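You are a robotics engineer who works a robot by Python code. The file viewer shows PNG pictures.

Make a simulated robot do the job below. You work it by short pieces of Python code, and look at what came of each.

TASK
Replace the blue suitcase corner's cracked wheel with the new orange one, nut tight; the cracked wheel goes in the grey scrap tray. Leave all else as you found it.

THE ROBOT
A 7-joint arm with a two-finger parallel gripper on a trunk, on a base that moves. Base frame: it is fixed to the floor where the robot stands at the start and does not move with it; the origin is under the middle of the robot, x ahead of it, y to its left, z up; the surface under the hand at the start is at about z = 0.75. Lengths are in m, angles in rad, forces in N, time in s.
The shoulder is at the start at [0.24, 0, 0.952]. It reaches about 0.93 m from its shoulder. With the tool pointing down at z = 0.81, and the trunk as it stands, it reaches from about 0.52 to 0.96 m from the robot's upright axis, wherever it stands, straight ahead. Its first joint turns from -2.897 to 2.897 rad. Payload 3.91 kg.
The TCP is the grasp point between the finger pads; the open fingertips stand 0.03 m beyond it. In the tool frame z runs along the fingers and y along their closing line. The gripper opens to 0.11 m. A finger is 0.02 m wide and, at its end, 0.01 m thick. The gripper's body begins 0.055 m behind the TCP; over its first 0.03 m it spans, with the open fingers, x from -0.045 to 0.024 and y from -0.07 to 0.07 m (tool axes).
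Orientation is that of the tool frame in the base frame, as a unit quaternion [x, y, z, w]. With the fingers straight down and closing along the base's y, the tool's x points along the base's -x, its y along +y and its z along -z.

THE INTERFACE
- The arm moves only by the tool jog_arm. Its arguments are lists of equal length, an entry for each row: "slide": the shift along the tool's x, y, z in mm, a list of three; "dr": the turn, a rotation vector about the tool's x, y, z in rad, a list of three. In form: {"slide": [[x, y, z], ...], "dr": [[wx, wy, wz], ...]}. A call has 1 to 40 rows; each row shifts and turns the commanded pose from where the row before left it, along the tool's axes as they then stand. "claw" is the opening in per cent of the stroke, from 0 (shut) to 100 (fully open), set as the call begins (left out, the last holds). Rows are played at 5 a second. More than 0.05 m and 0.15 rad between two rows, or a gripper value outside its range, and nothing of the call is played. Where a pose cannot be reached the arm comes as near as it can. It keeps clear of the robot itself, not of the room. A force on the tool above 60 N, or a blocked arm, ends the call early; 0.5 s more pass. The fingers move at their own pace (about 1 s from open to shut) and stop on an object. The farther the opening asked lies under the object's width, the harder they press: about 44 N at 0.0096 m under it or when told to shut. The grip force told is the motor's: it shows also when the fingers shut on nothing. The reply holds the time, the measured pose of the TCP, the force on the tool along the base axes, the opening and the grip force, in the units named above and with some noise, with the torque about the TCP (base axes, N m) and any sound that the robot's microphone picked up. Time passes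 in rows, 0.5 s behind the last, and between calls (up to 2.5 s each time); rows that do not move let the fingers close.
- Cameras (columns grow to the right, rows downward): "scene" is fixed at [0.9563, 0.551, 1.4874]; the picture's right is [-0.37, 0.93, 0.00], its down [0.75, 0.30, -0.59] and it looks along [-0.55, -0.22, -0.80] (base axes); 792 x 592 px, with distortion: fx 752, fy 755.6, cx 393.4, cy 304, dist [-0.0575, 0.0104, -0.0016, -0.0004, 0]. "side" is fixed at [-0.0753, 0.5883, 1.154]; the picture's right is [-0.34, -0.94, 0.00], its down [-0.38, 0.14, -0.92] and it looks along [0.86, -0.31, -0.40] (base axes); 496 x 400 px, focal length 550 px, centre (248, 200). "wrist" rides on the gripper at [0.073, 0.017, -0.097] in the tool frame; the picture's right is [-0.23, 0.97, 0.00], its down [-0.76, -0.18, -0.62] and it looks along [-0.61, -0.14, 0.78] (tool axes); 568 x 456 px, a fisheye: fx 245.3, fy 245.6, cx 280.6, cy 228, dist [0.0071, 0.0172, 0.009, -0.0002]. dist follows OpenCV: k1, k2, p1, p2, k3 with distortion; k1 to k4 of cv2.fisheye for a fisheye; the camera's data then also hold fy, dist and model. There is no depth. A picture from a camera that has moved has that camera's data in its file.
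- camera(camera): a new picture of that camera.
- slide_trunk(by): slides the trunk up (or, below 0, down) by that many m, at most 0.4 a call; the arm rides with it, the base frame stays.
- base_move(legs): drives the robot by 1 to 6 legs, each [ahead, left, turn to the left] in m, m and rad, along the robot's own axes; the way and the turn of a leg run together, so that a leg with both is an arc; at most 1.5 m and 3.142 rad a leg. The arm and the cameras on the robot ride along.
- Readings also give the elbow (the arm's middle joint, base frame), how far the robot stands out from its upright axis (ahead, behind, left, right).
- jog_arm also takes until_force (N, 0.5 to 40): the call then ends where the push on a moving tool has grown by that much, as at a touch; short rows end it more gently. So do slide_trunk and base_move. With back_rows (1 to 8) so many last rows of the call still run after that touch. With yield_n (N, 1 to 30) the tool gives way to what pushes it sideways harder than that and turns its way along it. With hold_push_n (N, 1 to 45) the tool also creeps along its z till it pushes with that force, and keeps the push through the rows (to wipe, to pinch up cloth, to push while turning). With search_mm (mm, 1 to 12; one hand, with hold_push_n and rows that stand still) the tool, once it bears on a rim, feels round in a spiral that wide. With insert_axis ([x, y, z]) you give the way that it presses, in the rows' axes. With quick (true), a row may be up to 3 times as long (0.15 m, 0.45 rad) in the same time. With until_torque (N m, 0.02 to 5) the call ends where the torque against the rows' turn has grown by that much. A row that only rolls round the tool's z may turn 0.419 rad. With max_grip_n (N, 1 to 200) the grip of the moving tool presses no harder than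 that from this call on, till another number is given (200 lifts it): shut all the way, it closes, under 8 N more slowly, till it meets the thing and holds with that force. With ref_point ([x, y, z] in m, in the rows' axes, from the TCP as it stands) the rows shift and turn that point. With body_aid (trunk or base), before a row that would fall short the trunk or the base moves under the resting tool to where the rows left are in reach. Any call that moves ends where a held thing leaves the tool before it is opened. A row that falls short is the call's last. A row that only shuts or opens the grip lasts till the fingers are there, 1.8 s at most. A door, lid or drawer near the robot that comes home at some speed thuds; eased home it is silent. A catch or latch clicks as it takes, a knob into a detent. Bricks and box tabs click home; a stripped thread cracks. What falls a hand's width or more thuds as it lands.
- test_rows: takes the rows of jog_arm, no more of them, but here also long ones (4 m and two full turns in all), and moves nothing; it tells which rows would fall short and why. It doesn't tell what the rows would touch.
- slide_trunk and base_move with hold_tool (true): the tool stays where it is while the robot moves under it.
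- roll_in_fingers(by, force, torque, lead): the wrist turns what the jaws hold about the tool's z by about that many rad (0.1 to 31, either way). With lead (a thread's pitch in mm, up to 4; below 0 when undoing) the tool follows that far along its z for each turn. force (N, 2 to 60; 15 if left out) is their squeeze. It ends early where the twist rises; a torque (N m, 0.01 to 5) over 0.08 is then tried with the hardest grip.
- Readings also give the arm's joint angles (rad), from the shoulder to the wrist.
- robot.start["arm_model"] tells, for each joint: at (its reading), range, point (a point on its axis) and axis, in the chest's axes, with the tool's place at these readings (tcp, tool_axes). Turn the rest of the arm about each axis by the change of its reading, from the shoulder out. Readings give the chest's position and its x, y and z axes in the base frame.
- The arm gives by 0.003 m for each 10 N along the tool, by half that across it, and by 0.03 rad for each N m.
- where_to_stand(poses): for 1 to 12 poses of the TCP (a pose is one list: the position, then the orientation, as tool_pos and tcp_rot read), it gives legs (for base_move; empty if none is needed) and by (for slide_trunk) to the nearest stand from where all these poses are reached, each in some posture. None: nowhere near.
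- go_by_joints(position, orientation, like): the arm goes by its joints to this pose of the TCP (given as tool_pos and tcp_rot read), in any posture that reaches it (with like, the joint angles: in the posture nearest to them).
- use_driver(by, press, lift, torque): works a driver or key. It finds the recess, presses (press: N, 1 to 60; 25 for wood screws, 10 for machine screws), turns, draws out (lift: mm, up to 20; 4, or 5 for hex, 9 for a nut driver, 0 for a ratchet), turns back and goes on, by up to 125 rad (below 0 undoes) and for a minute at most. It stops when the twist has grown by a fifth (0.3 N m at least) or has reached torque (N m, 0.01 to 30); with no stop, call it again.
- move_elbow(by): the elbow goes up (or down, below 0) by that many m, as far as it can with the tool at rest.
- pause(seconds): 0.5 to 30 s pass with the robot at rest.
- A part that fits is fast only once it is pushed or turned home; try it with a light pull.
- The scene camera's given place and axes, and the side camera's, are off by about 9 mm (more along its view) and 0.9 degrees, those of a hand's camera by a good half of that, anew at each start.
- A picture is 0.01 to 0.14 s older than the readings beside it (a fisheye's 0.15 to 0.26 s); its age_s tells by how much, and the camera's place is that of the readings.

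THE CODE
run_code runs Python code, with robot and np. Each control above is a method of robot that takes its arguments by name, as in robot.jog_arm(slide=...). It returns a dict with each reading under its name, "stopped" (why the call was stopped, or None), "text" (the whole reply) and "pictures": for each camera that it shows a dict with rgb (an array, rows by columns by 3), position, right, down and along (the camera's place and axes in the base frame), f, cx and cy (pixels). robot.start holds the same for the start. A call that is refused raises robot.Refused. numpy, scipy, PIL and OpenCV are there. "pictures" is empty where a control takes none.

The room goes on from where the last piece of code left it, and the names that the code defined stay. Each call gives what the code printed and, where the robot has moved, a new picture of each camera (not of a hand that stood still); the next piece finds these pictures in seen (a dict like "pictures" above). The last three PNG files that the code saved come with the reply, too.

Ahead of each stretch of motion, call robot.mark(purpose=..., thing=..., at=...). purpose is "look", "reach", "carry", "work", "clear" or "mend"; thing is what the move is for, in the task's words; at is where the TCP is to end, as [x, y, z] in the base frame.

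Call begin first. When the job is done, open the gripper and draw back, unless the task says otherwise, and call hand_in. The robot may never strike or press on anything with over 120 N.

Request:
begin()

```text
The code runs in /workdir/runs/start0.
clock: 0.0
tool_pos: [0.3795, 0.3251, 0.9663]
tcp_rot: [0.0, 1.0, 0.0, 0.001]
ft_force: [-0.2, -0.6, 0.8]
wrist_torque: [-0.01, 0.02, 0.01]
finger_gap: 0.11
finger_force: 0.1
joint angles: [0.03, 1.969, -1.14, 2.112, -1.005, 1.702, -0.932]
elbow: [0.5652, 0.0205, 1.1043]
trunk travel left (down, up): [-0.467, 0.215]
robot x, y, heading: [0.0003, -0.0015, 0.002]
stands out: [0.645, 0.34, 0.395, 0.34]
chest position: [0.1396, 0.0002, 0.9523]
chest axes: [[1.0, 0.0, 0.0], [0.0, 1.0, 0.0], [0.0, 0.0, 1.0]]
at 0 s; pictures: scene, wrist, side
```

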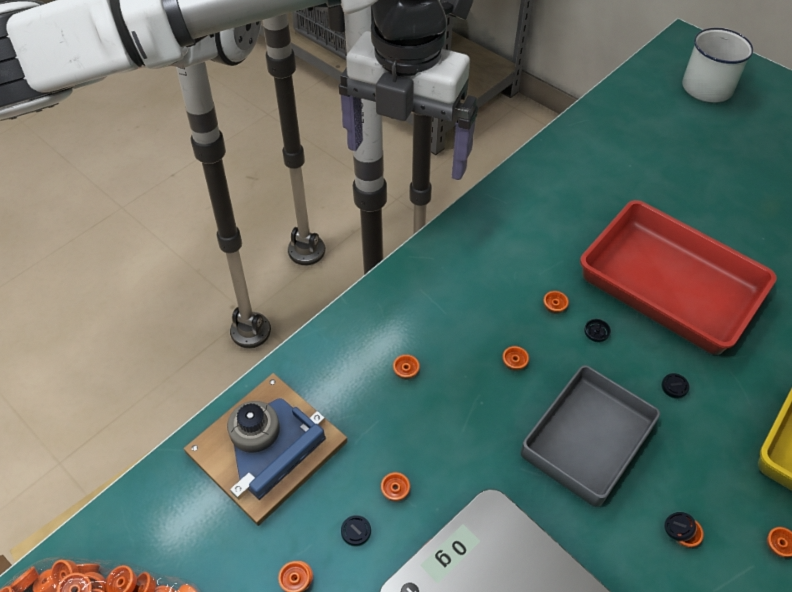

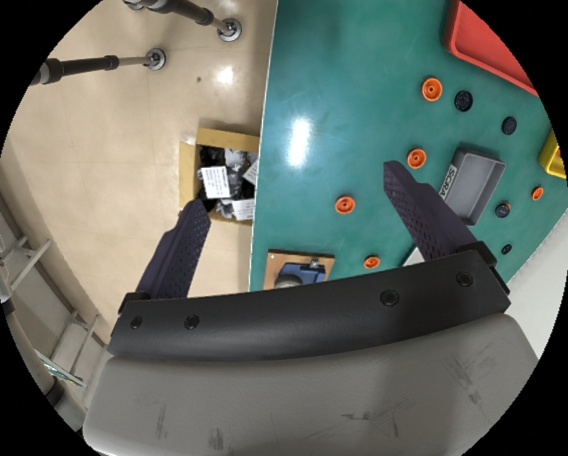

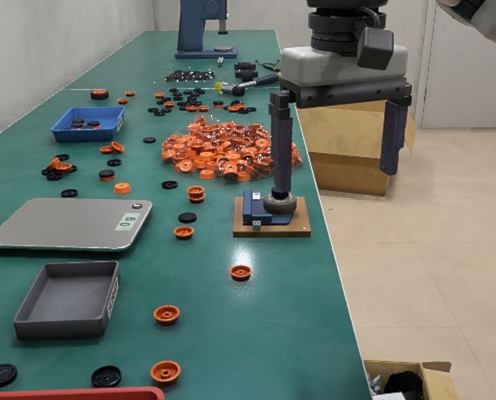

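```python
from PIL import Image
import cv2
print(robot.start.keys())
print(robot.start['text'])
for k,p in robot.start['pictures'].items():
    print(k,{a:(b if a!='rgb' else b.shape) for a,b in p.items()})
print(robot.start['arm_model'])
def crop(img,x0,y0,x1,y1,s,name):
    im=Image.fromarray(img[y0:y1,x0:x1]).resize(((x1-x0)*s,(y1-y0)*s),Image.BICUBIC); im.save(name)
P=robot.start['pictures']
crop(P['scene']['rgb'],170,350,430,560,5,'a.png')
crop(P['side']['rgb'],140,150,340,300,6,'b.png')
crop(P['scene']['rgb'],0,0,792,592,2,'c.png')
```

```text
dict_keys(['stopped', 'text', 'clock', 'tool_pos', 'tcp_rot', 'ft_force', 'wrist_torque', 'finger_gap', 'finger_force', 'joint angles', 'elbow', 'trunk travel left (down, up)', 'robot x, y, heading', 'stands out', 'chest position', 'chest axes', 'pictures', 'arm_model'])
clock: 0.0
tool_pos: [0.3795, 0.3251, 0.9663]
tcp_rot: [0.0, 1.0, 0.0, 0.001]
ft_force: [-0.2, -0.6, 0.8]
wrist_torque: [-0.01, 0.02, 0.01]
finger_gap: 0.11
finger_force: 0.1
joint angles: [0.03, 1.969, -1.14, 2.112, -1.005, 1.702, -0.932]
elbow: [0.5652, 0.0205, 1.1043]
trunk travel left (down, up): [-0.467, 0.215]
robot x, y, heading: [0.0003, -0.0015, 0.002]
stands out: [0.645, 0.34, 0.395, 0.34]
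chest position: [0.1396, 0.0002, 0.9523]
chest axes: [[1.0, 0.0, 0.0], [0.0, 1.0, 0.0], [0.0, 0.0, 1.0]]
scene {'position': array([0.9563, 0.551 , 1.4874]), 'right': array([-0.3744,  0.9273,  0.    ]), 'down': array([ 0.7458,  0.3011, -0.5943]), 'along': array([-0.5511, -0.2225, -0.8043]), 'f': 752.0, 'cx': 393.4, 'cy': 304.0, 'fy': 755.6, 'dist': array([-0.0575,  0.0104, -0.0016, -0.0004,  0.    ]), 'model': 'radial', 'age_s': 0.112, 'rgb': (592, 792, 3)}
wrist {'position': array([0.3065, 0.342 , 1.0627]), 'right': array([ 0.2275,  0.9738, -0.002 ]), 'down': array([ 0.7617, -0.1767,  0.6233]), 'along': array([ 0.6066, -0.1433, -0.782 ]), 'f': 245.3, 'cx': 280.6, 'cy': 228.0, 'fy': 245.6, 'dist': array([ 0.0071,  0.0172,  0.009 , -0.0002]), 'model': 'fisheye', 'age_s': 0.241, 'rgb': (456, 568, 3)}
side {'position': array([-0.0753,  0.5883,  1.154 ]), 'right': array([-0.3413, -0.94  ,  0.    ]), 'down': array([-0.3785,  0.1375, -0.9153]), 'along': array([ 0.8604, -0.3124, -0.4027]), 'f': 549.5, 'cx': 248.0, 'cy': 200.0, 'age_s': 0.11, 'rgb': (400, 496, 3)}
{'at': [0.02897, 1.96908, -1.13935, 2.11272, -1.00548, 1.70135, -0.93183], 'range': [[-2.86234, 2.86234], [-1.15192, 2.16421], [-2.56563, 2.56563], [0.03491, 2.56563], [-2.86234, 2.86234], [-2.00713, 2.00713], [-3.00197, 3.00197]], 'point': [[0.1, 0.0, 0.1], [0.1, 0.0, 0.0], [0.1995, -0.0029, 0.0419], [0.4269, 0.0226, 0.1532], [0.3841, 0.13, 0.187], [0.2393, 0.3248, 0.2188], [0.2393, 0.3248, 0.1488]], 'axis': [[0.0, 0.0, -1.0], [-0.029, -0.9996, 0.0], [0.9213, -0.0267, 0.3878], [-0.3643, -0.4078, 0.8373], [-0.5915, 0.7957, 0.1302], [-0.8026, -0.5966, 0.0001], [-0.0002, 0.0001, -1.0]], 'slides': [False, False, False, False, False, False, False], 'tcp': [0.2393, 0.3249, 0.0138], 'tool_axes': [[-1.0, -0.0002, 0.0002], [-0.0002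, 1.0, 0.0001], [-0.0002, 0.0001, -1.0]]}
at 0 s; pictures: a.png, b.png, c.png
```

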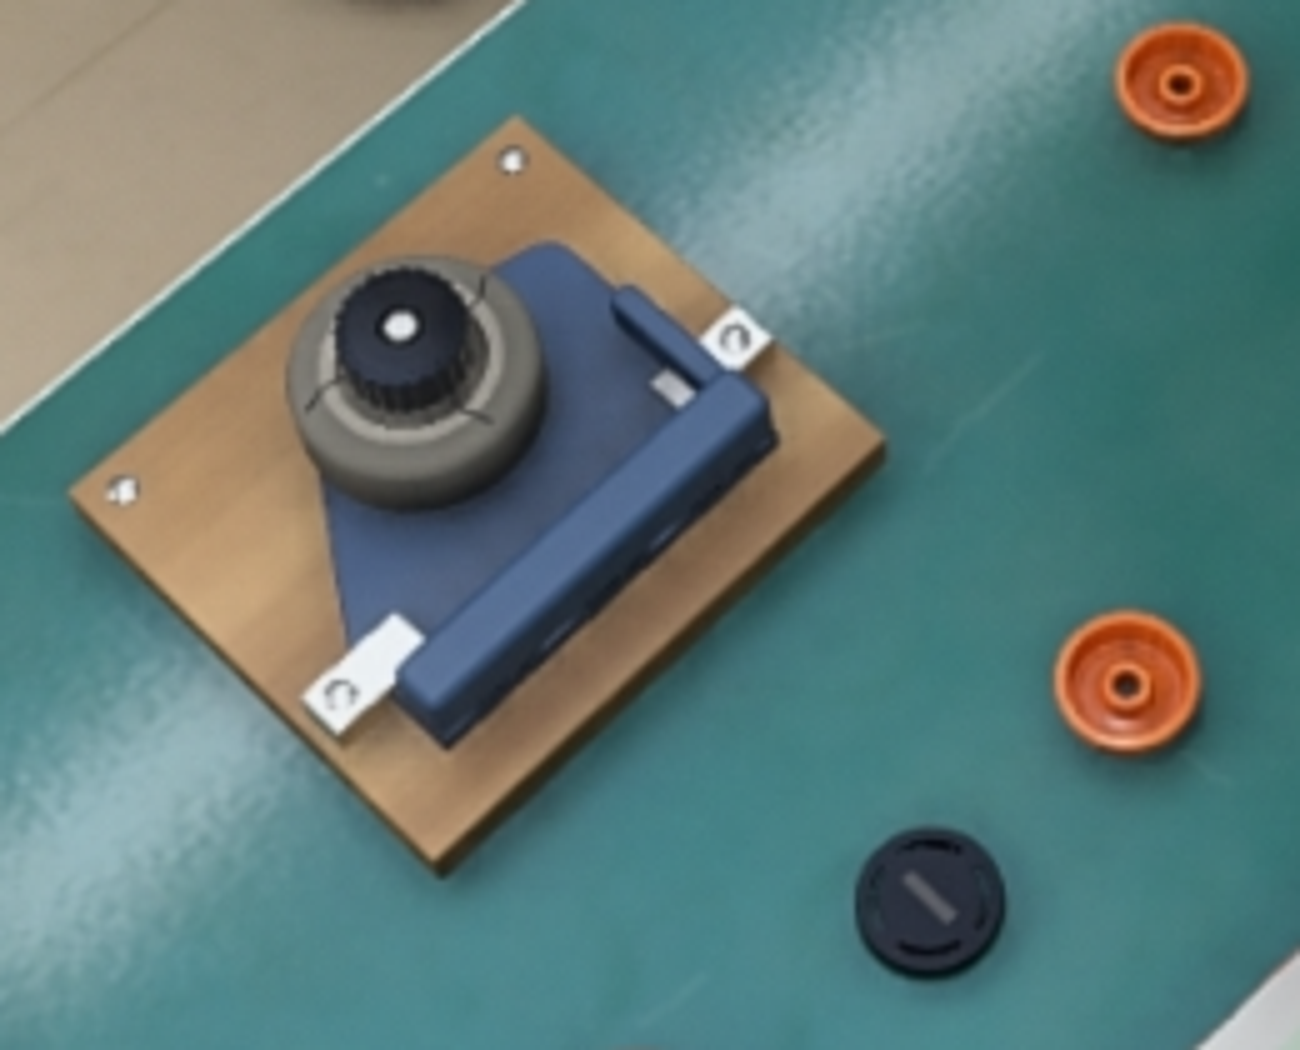

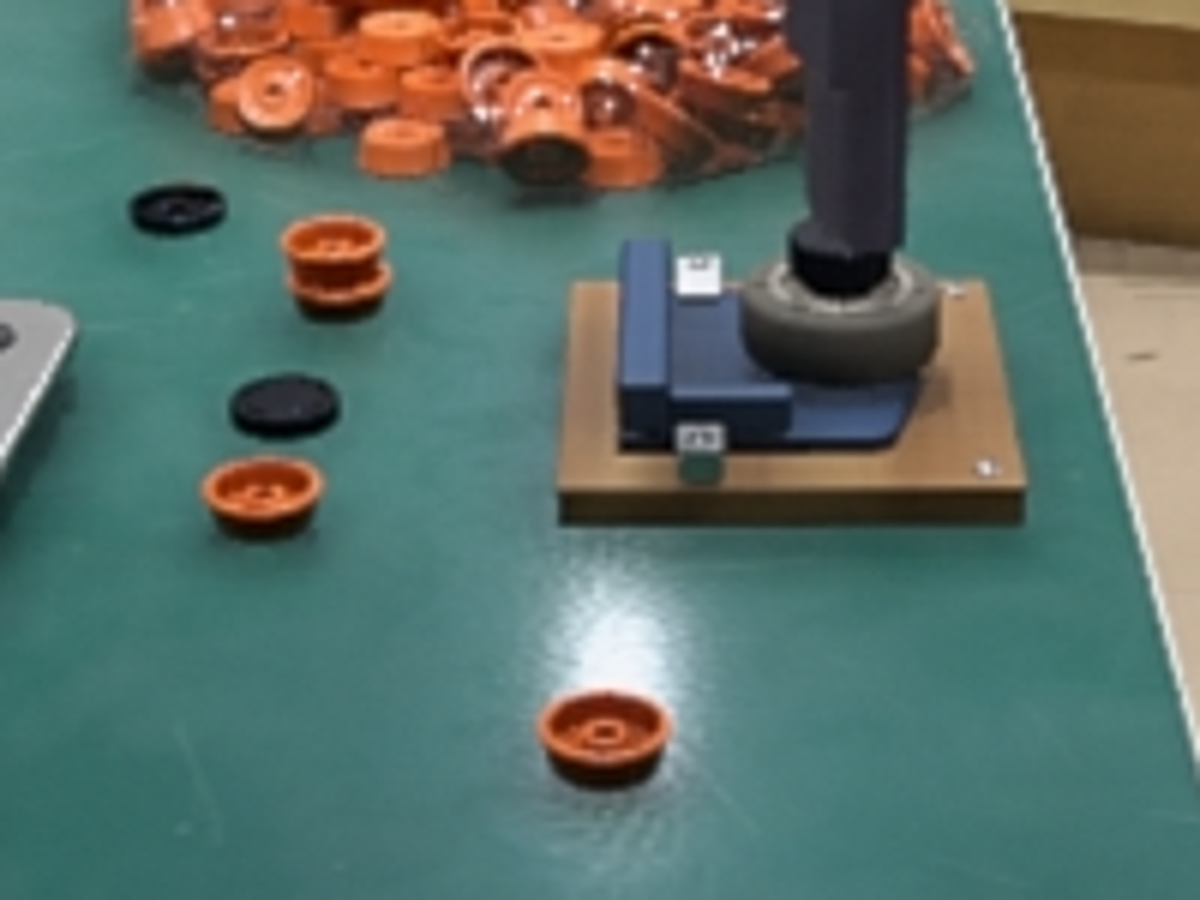

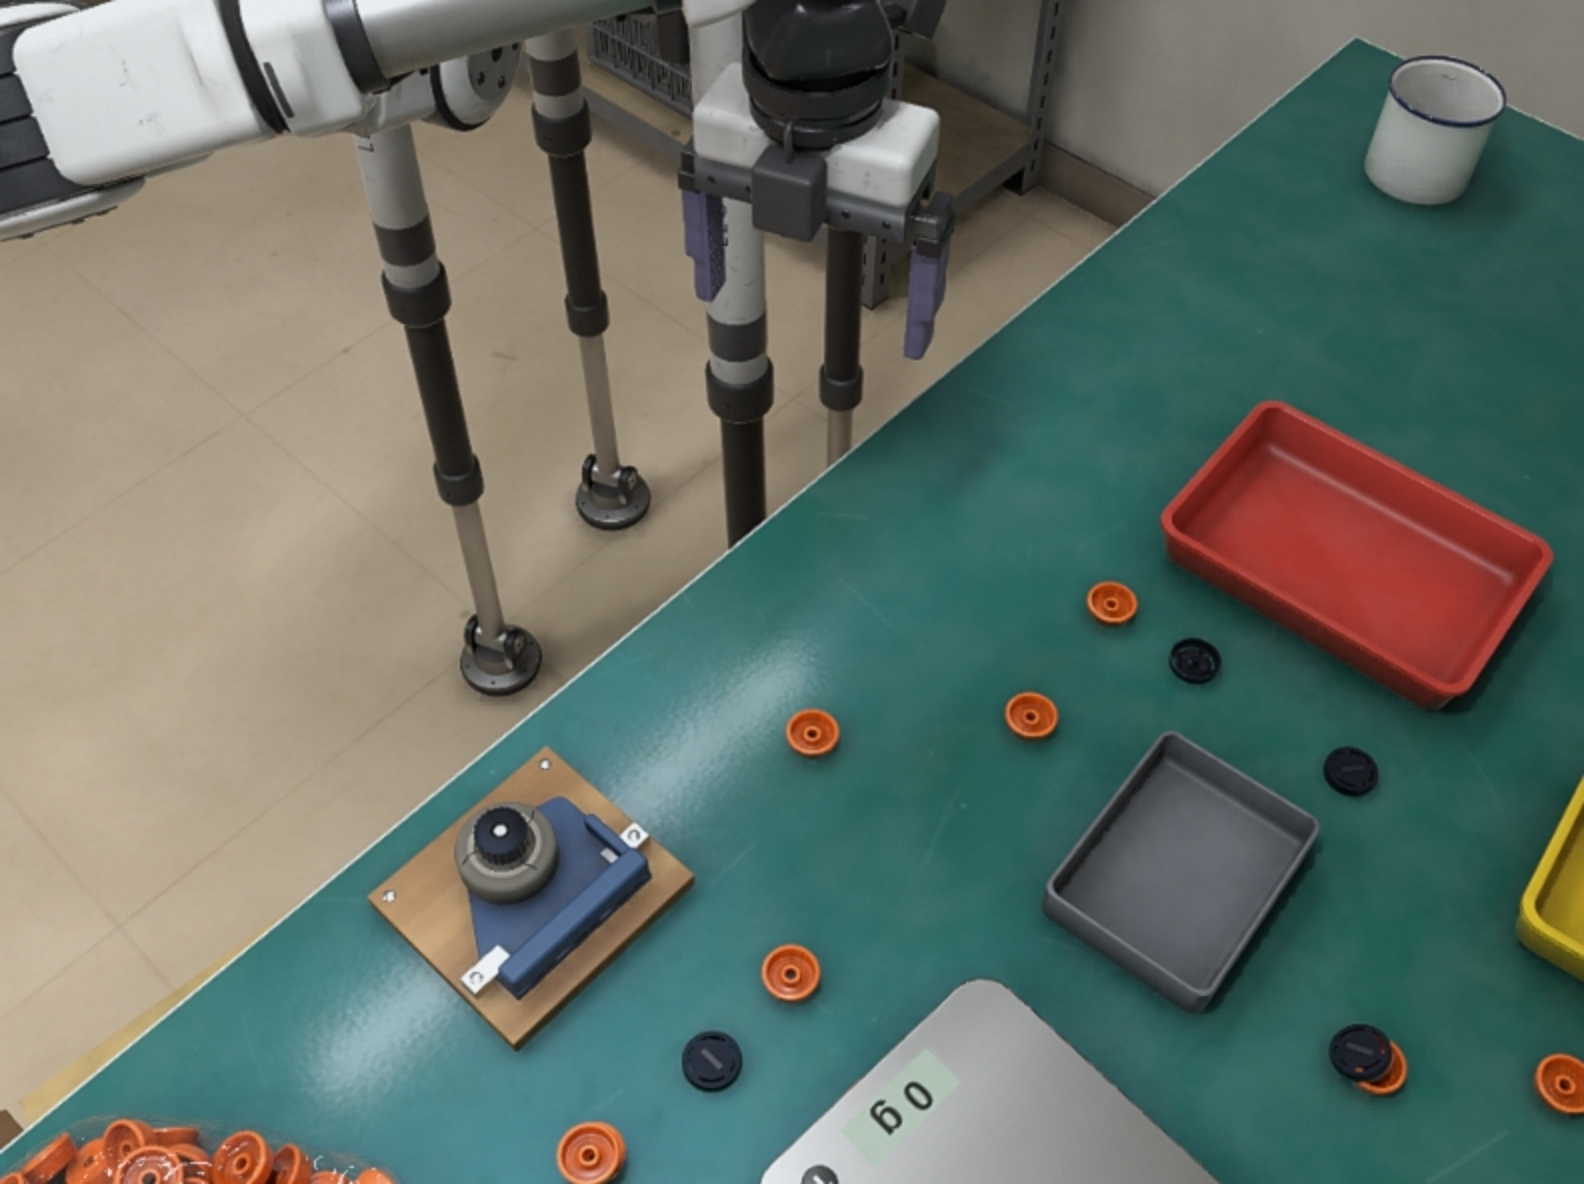

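```python
crop(P['side']['rgb'],0,0,496,400,3,'a.png')
crop(P['side']['rgb'],40,40,300,200,6,'b.png')
crop(P['wrist']['rgb'],0,0,568,456,3,'c.png')
```

```text
at 0 s; pictures: a.png, b.png, c.png
```

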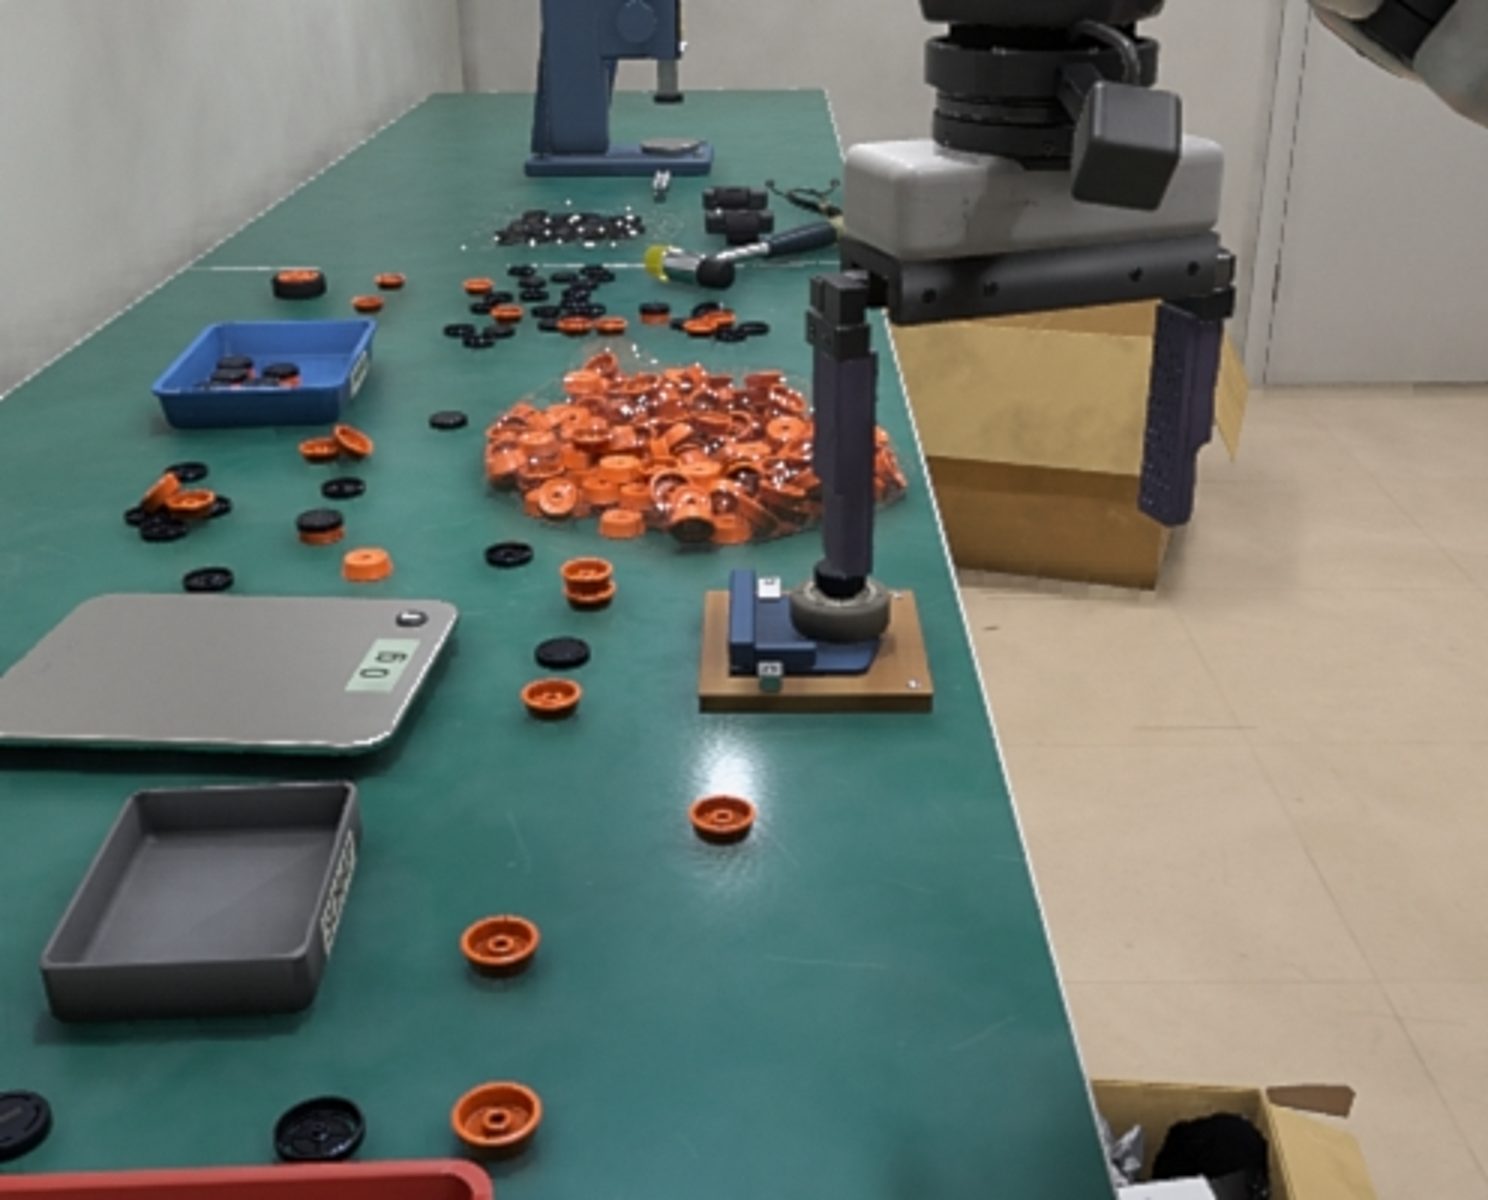

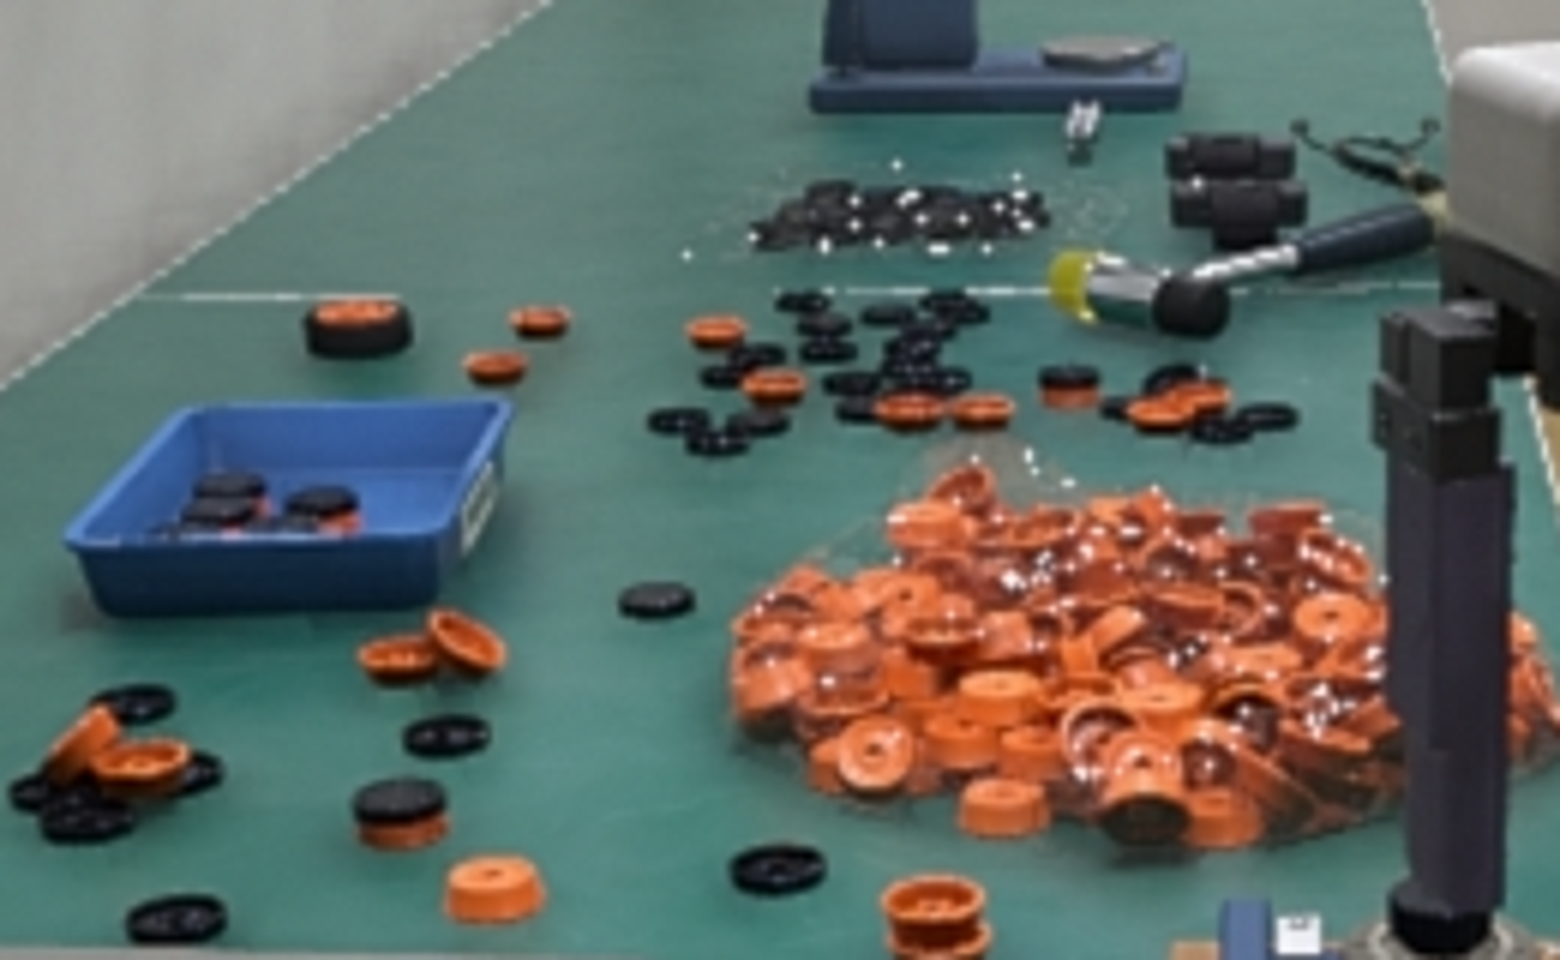

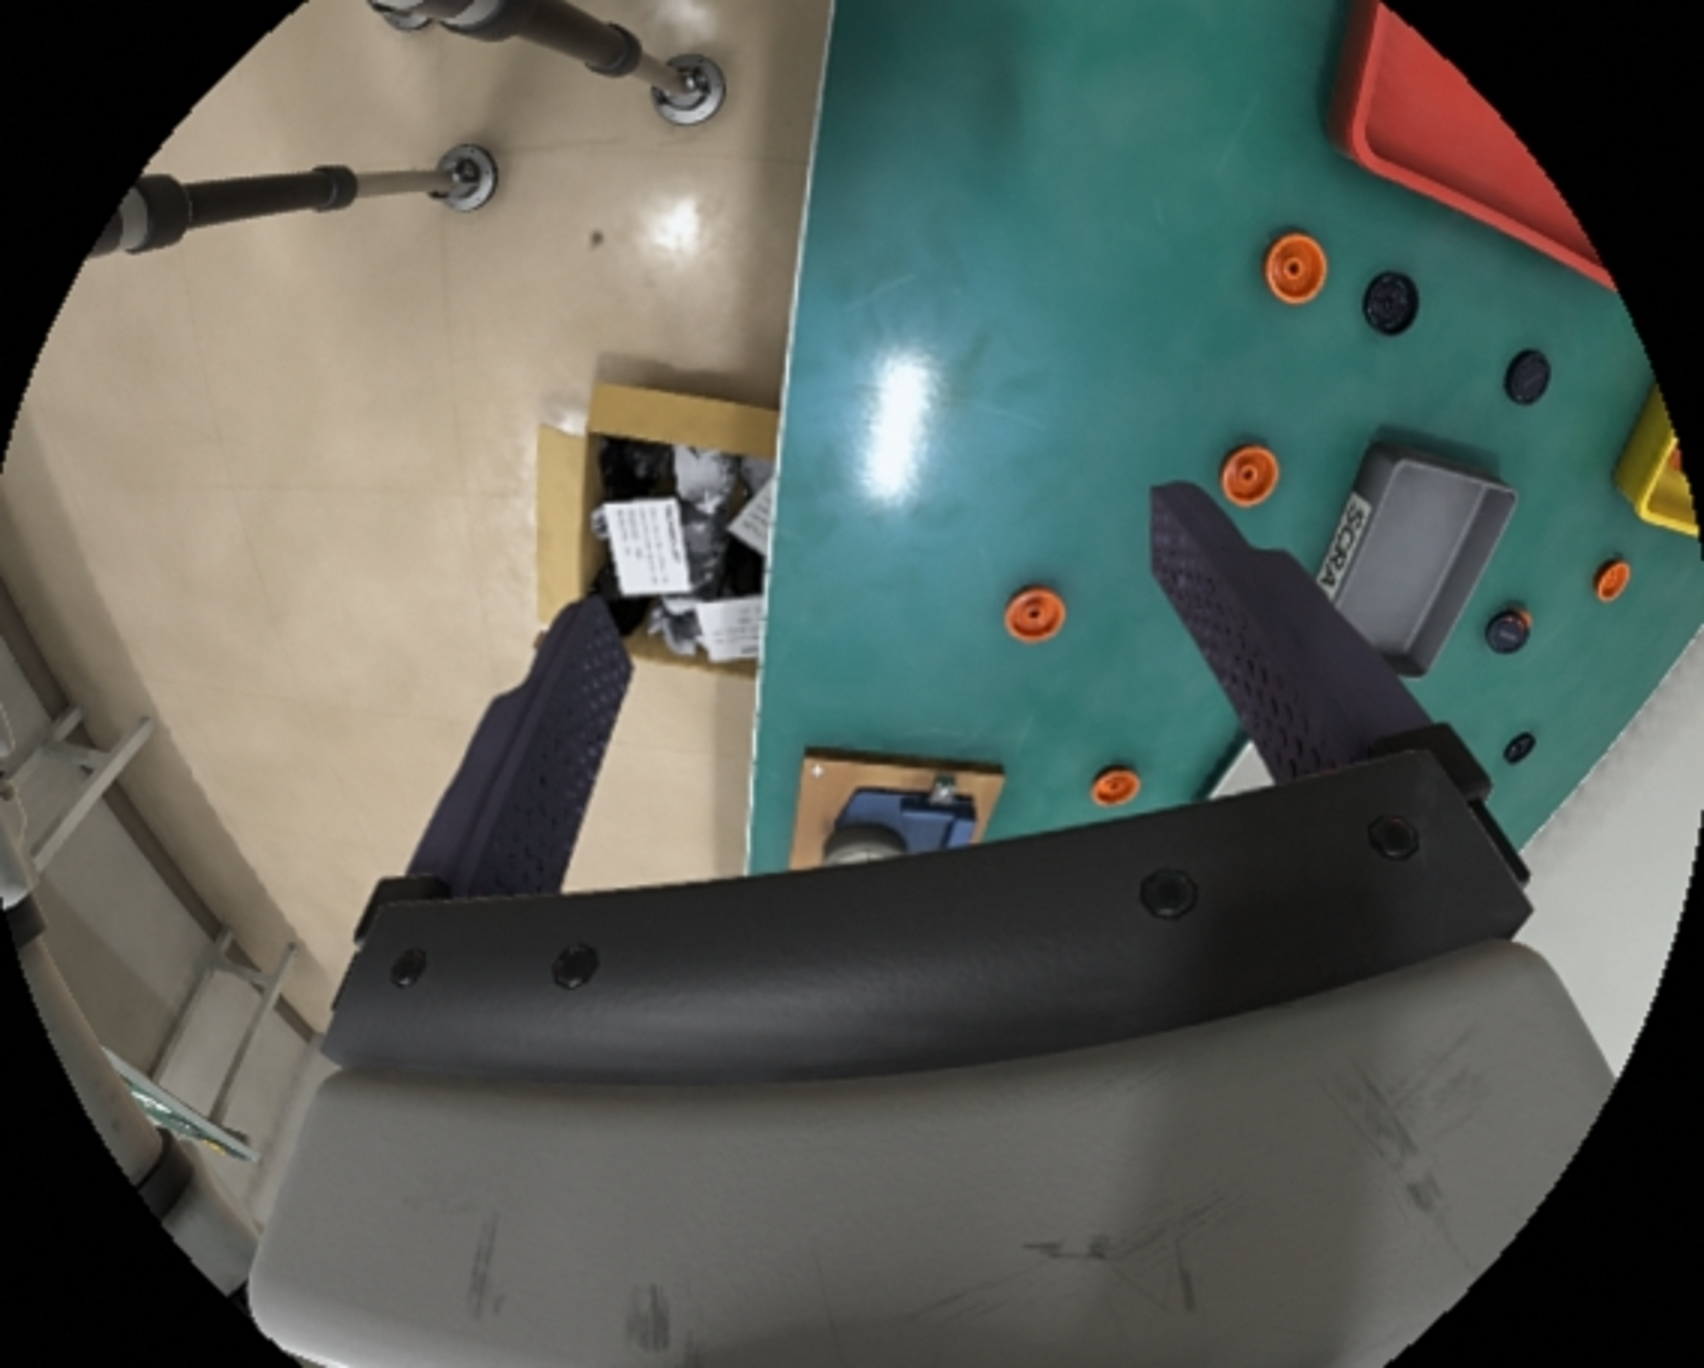

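```python
from scipy.spatial.transform import Rotation as Rot
from scipy.optimize import least_squares
np.set_printoptions(precision=4,suppress=True)
def Kof(p): return np.array([[p['f'],0,p['cx']],[0,p.get('fy',p['f']),p['cy']],[0,0,1.]])
def Rc(p): return np.array([p['right'],p['down'],p['along']]).T
def ray(p,u,v):
    pt=np.array([[[u,v]]],float)
    m=p.get('model')
    if m=='fisheye':
        x=(u-p['cx'])/p['f']; y=(v-p['cy'])/p['fy']; td=np.hypot(x,y); th=td; k=p['dist']
        for i in range(20):
            f=th*(1+k[0]*th**2+k[1]*th**4+k[2]*th**6+k[3]*th**8)-td
            df=1+3*k[0]*th**2+5*k[1]*th**4+7*k[2]*th**6+9*k[3]*th**8
            th-=f/df
        d=np.array([np.sin(th)*x/td,np.sin(th)*y/td,np.cos(th)])
    else:
        n=cv2.undistortPoints(pt,Kof(p),np.array(p.get('dist',np.zeros(5)),float))[0,0]
        d=np.array([n[0],n[1],1.])
    d=Rc(p)@d
    return np.array(p['position']),d/np.linalg.norm(d)
def proj(p,X):
    X=np.atleast_2d(X); c=(X-np.array(p['position']))@Rc(p)
    if p.get('model')=='fisheye':
        r=np.hypot(c[:,0],c[:,1]); th=np.arctan2(r,c[:,2]); k=p['dist']
        td=th*(1+k[0]*th**2+k[1]*th**4+k[2]*th**6+k[3]*th**8)
        return np.c_[p['cx']+p['f']*td*c[:,0]/r,p['cy']+p['fy']*td*c[:,1]/r]
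    return cv2.projectPoints(c.reshape(-1,1,3),np.zeros(3),np.zeros(3),Kof(p),np.array(p.get('dist',np.zeros(5)),float))[0].reshape(-1,2)
def onz(p,u,v,z):
    o,d=ray(p,u,v); return o+d*(z-o[2])/d[2]
def tri(*obs):
    A=np.zeros((3,3));b=np.zeros(3);L=[]
    for p,u,v in obs:
        o,d=ray(p,u,v); M=np.eye(3)-np.outer(d,d); A+=M;b+=M@o;L.append((o,M))
    X=np.linalg.solve(A,b)
    return X,[round(float(np.linalg.norm(M@(X-o))),4) for o,M in L]
S,D,W=P['scene'],P['side'],P['wrist']
print('hub1',tri((S,406,365.5),(D,240.5,271),(W,344.5,204.5)))
print('hub2',tri((S,515.3,357),(D,166.3,313),(W,416.3,157.5)))
print('hub3',tri((S,555.7,300.5),(D,165.3,371),(W,431.7,88.7)))
print('hub4',tri((S,395.2,485.5),(D,183.5,230.5),(W,371.7,261.7)))
print('board screw',tri((S,272,381.5),(D,304,227.5),(W,272.3,256.5)))
print('board screw2',tri((S,194,447.5),(D,298.7,198)))
print('board corner',tri((S,346.5,437),(D,232.7,231.3)))
print('new wheel',onz(D,99.3,94.3,0.762),onz(D,90.5,94.3,0.762),onz(D,108.3,94.3,0.762))
print('old wheel',tri((S,253,426),(D,279.7,203)))
print('nut top',tri((S,249.7,415),(D,279.7,189.5)))
for uv in [(275,30),(312,171),(371,399)]: print('edge',onz(D,*uv,0.75))
for uv in [(144,31),(0,133)]: print('back edge',onz(D,*uv,0.75))
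for uv in [(678,19),(400,246),(0,575)]: print('edge',onz(S,*uv,0.75))
for uv in [(585,366),(660,412),(601,501),(522,447)]: print('tray',onz(S,*uv,0.78))
for uv in [(51,130),(70,107),(125,106),(114,129)]: print('blue tray',onz(D,*uv,0.79))
for uv in [(248,329),(306,248)]: print('foot',onz(S,*uv,0.02))
for uv in [(155,59),(229,30),(135,0)]: print('foot',onz(W,*uv,0.02))
for uv in [(180,141),(180,207),(198,128)]: print('box',onz(W,*uv,0.3))
for uv in [(385,195),(320,190)]: print('box2',onz(D,*uv,0.0))
```

```text
hub1 (array([0.527 , 0.3884, 0.7609]), [0.0085, 0.0116, 0.0073])
hub2 (array([0.4683, 0.5022, 0.7608]), [0.0081, 0.0106, 0.0088])
hub3 (array([0.3707, 0.5243, 0.7609]), [0.0093, 0.0099, 0.0088])
hub4 (array([0.6674, 0.4324, 0.7625]), [0.0068, 0.0117, 0.0083])
board screw (array([0.6051, 0.257 , 0.7651]), [0.0092, 0.0127, 0.0073])
board screw2 (array([0.7123, 0.2188, 0.7716]), [0.0099, 0.0099])
board corner (array([0.6406, 0.3622, 0.7682]), [0.0089, 0.0089])
new wheel [1.6986 0.4422 0.762 ] [1.708  0.4682 0.762 ] [1.6889 0.4156 0.762 ]
old wheel (array([0.6731, 0.2709, 0.7871]), [0.0094, 0.0094])
nut top (array([0.6729, 0.2714, 0.8109]), [0.0092, 0.0092])
edge [ 3.1718 -0.7674  0.75  ]
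edge [0.883  0.0991 0.75  ]
edge [0.2807 0.328  0.75  ]
back edge [ 3.3961 -0.001   0.75  ]
back edge [1.3966 0.7202 0.75  ]
edge [-0.2965  0.575   0.75  ]
edge [0.3618 0.3202 0.75  ]
edge [0.9013 0.1126 0.75  ]
tray [0.471  0.5839 0.78  ]
tray [0.4975 0.6724 0.78  ]
tray [0.6184 0.6359 0.78  ]
tray [0.5911 0.5464 0.78  ]
blue tray [1.2364 0.5973 0.79  ]
blue tray [1.4451 0.5425 0.79  ]
blue tray [1.4059 0.4027 0.79  ]
blue tray [1.1949 0.4591 0.79  ]
foot [ 0.1482 -0.1473  0.02  ]
foot [-0.1301 -0.1297  0.02  ]
foot [ 0.126  -0.1529  0.02  ]
foot [0.127  0.1788 0.02  ]
foot [-0.1502 -0.1514  0.02  ]
box [ 0.459  -0.0416  0.3   ]
box [ 0.7058 -0.1596  0.3   ]
box [0.4368 0.0364 0.3   ]
box2 [ 2.2035 -1.0153  0.    ]
box2 [ 2.3836 -0.7212  0.    ]
at 0 s; pictures: none, as the robot has not moved
```

```python
def avgpic(cam,n=6):
    ps=[robot.camera(camera=cam) for i in range(n)]
    p=dict(ps[-1]['pictures'][cam]); 
    p['rgb']=np.clip(np.mean([q['pictures'][cam]['rgb'].astype(float) for q in ps],0)+.5,0,255).astype(np.uint8)
    for k in ['position','right','down','along']:
        p[k]=np.mean([q['pictures'][cam][k] for q in ps],0)
    p['reads']=[{k:v for k,v in q.items() if k!='pictures'} for q in ps]
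    return p
S0=avgpic('scene');D0=avgpic('side');W0=avgpic('wrist')
print(W0['reads'][0]); print(W0['reads'][-1]); print(W0['position'])
crop(S0['rgb'],210,385,300,465,14,'a.png')
crop(D0['rgb'],75,80,135,115,20,'b.png')
crop(S0['rgb'],320,40,500,200,7,'c.png')
```

```text
{'stopped': None, 'text': 'taken', 'taken': ''}
{'stopped': None, 'text': 'taken', 'taken': ''}
[0.3065 0.342  1.0627]
at 0 s; pictures: a.png, b.png, c.png
```

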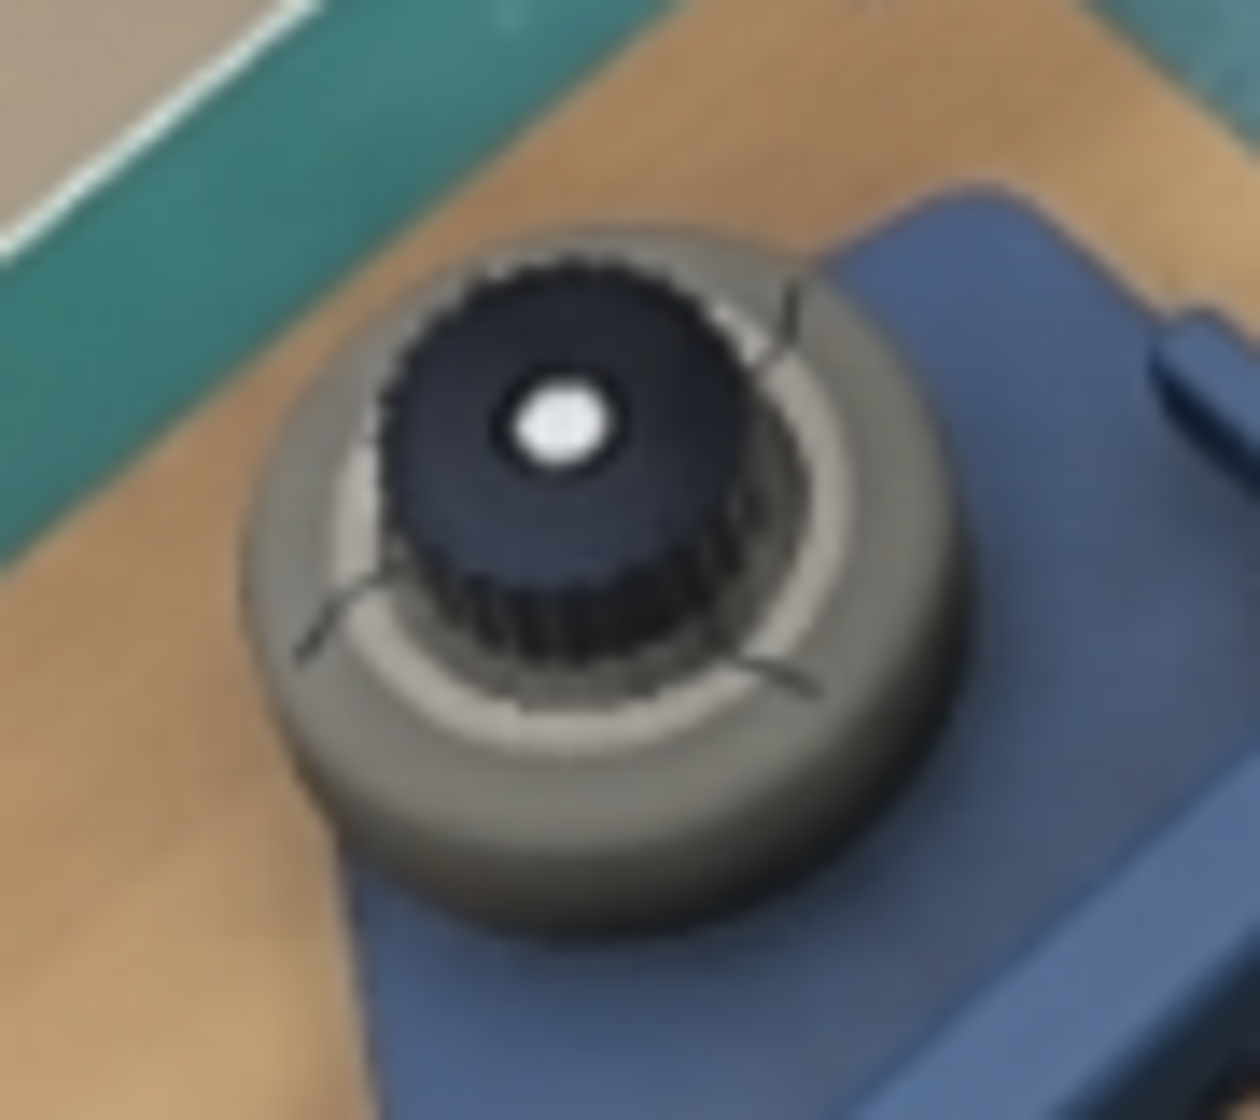

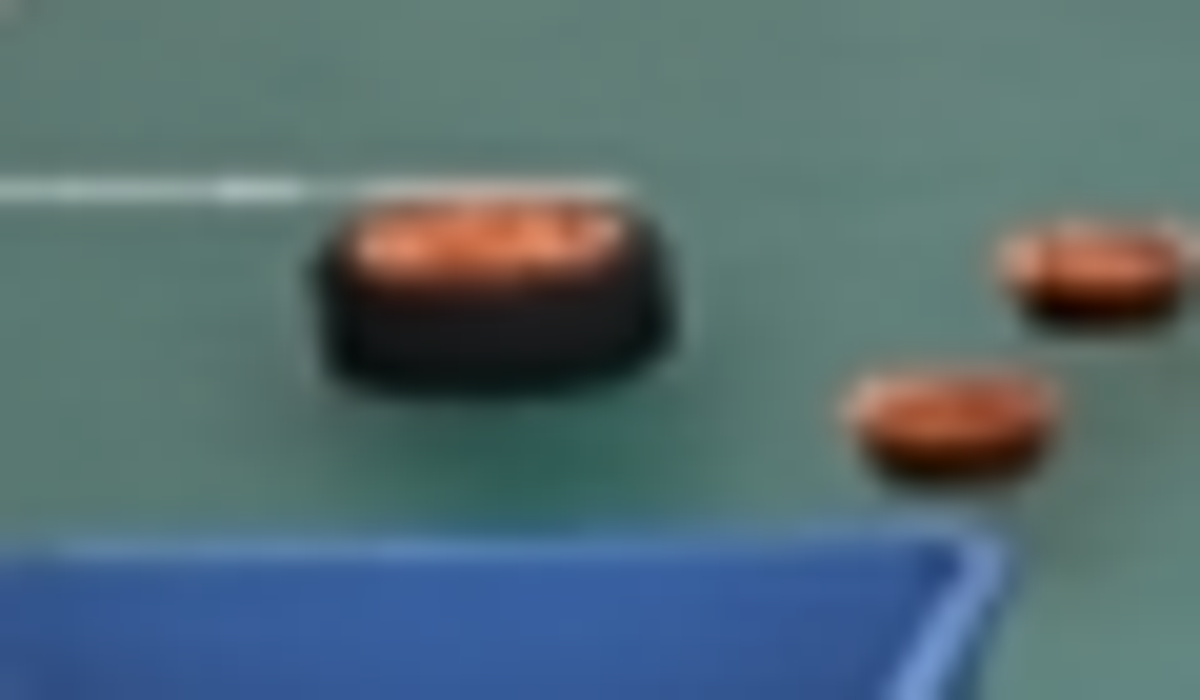

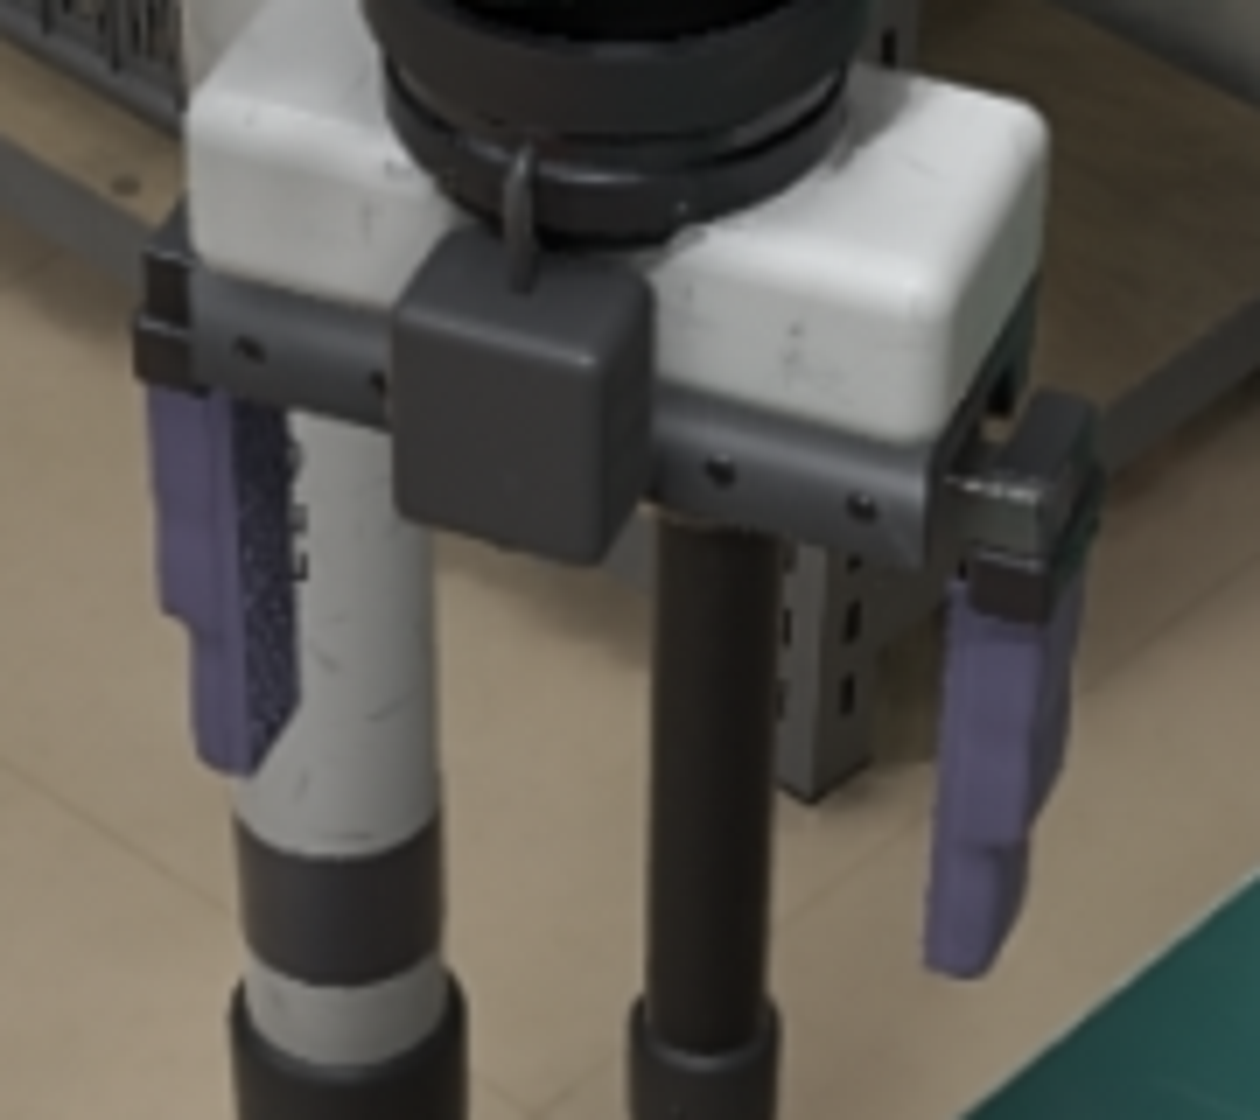

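```python
from PIL import ImageDraw
def montage(items,name,r=14,s=10,cols=5):
    # items: (label,pic,u,v)
    n=len(items); w=2*r*s; rows=(n+cols-1)//cols
    M=Image.new('RGB',(cols*w,rows*w))
    for i,(lab,p,u,v) in enumerate(items):
        A=np.array([[1/s,0,u-r+0.5/s],[0,1/s,v-r+0.5/s]])
        im=cv2.warpAffine(p['rgb'],A,(w,w),flags=cv2.INTER_CUBIC|cv2.WARP_INVERSE_MAP)
        im=Image.fromarray(im); d=ImageDraw.Draw(im); c=w/2
        for a,b in [(-25,-6),(6,25)]:
            d.line([c+a,c,c+b,c],fill=(0,255,255)); d.line([c,c+a,c,c+b],fill=(0,255,255))
        d.text((3,3),f'{lab} {u:.1f},{v:.1f}',fill=(255,255,0))
        M.paste(im,((i%cols)*w,(i//cols)*w))
    M.save(name)
PICS={'S':S0,'D':D0,'W0':W0}
OBS={'hub1':{'S':(405.6,366.3),'D':(240.4,271.6),'W0':(344.2,204.2)},
'hub2':{'S':(514.8,357.6),'D':(166.3,314),'W0':(415.4,157.5)},
'hub3':{'S':(555.2,301.3),'D':(165.5,372.3),'W0':(430.8,89)},
'hub4':{'S':(395,486.4),'D':(183.5,231.5),'W0':(371.2,261.3)},
'scr1':{'S':(271.9,381.7),'D':(304,227.4),'W0':(272.3,256.5)},
'scr2':{'S':(194,447.6),'D':(298.7,198)},
'bc1':{'S':(346.7,437.2),'D':(232.6,231.3),'W0':(334,257.5)},
'bc2':{'S':(273,372.6),'D':(310.5,230.5),'W0':(268,252.3)},
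'bc3':{'S':(183,448),'D':(303.8,196.3)},
'bc4':{'S':(257.3,522),'D':(235,196.5)},
'cap1':{'S':(597,329.5),'D':(106.3,375),'W0':(463,100.5)},
'cap2':{'S':(675.5,384),'W0':(509.7,125)},
'cap3':{'S':(355.3,529.2),'D':(187,216.5)},
}
it=[(k+' '+c,PICS[c],*uv) for k,o in OBS.items() for c,uv in o.items()]
montage(it[:20],'a.png'); montage(it[20:],'b.png')
T0=np.array(robot.start['tool_pos']);R0=Rot.from_quat(robot.start['tcp_rot']).as_matrix()
it=[]
for c in PICS:
    for sy in (-1,1):
        X=T0+R0@np.array([0,sy*0.058,0.03]); it.append((c,PICS[c],*proj(PICS[c],X)[0]))
montage(it,'c.png',r=30,s=7,cols=3)
```

```text
at 0 s; pictures: a.png, b.png, c.png
```

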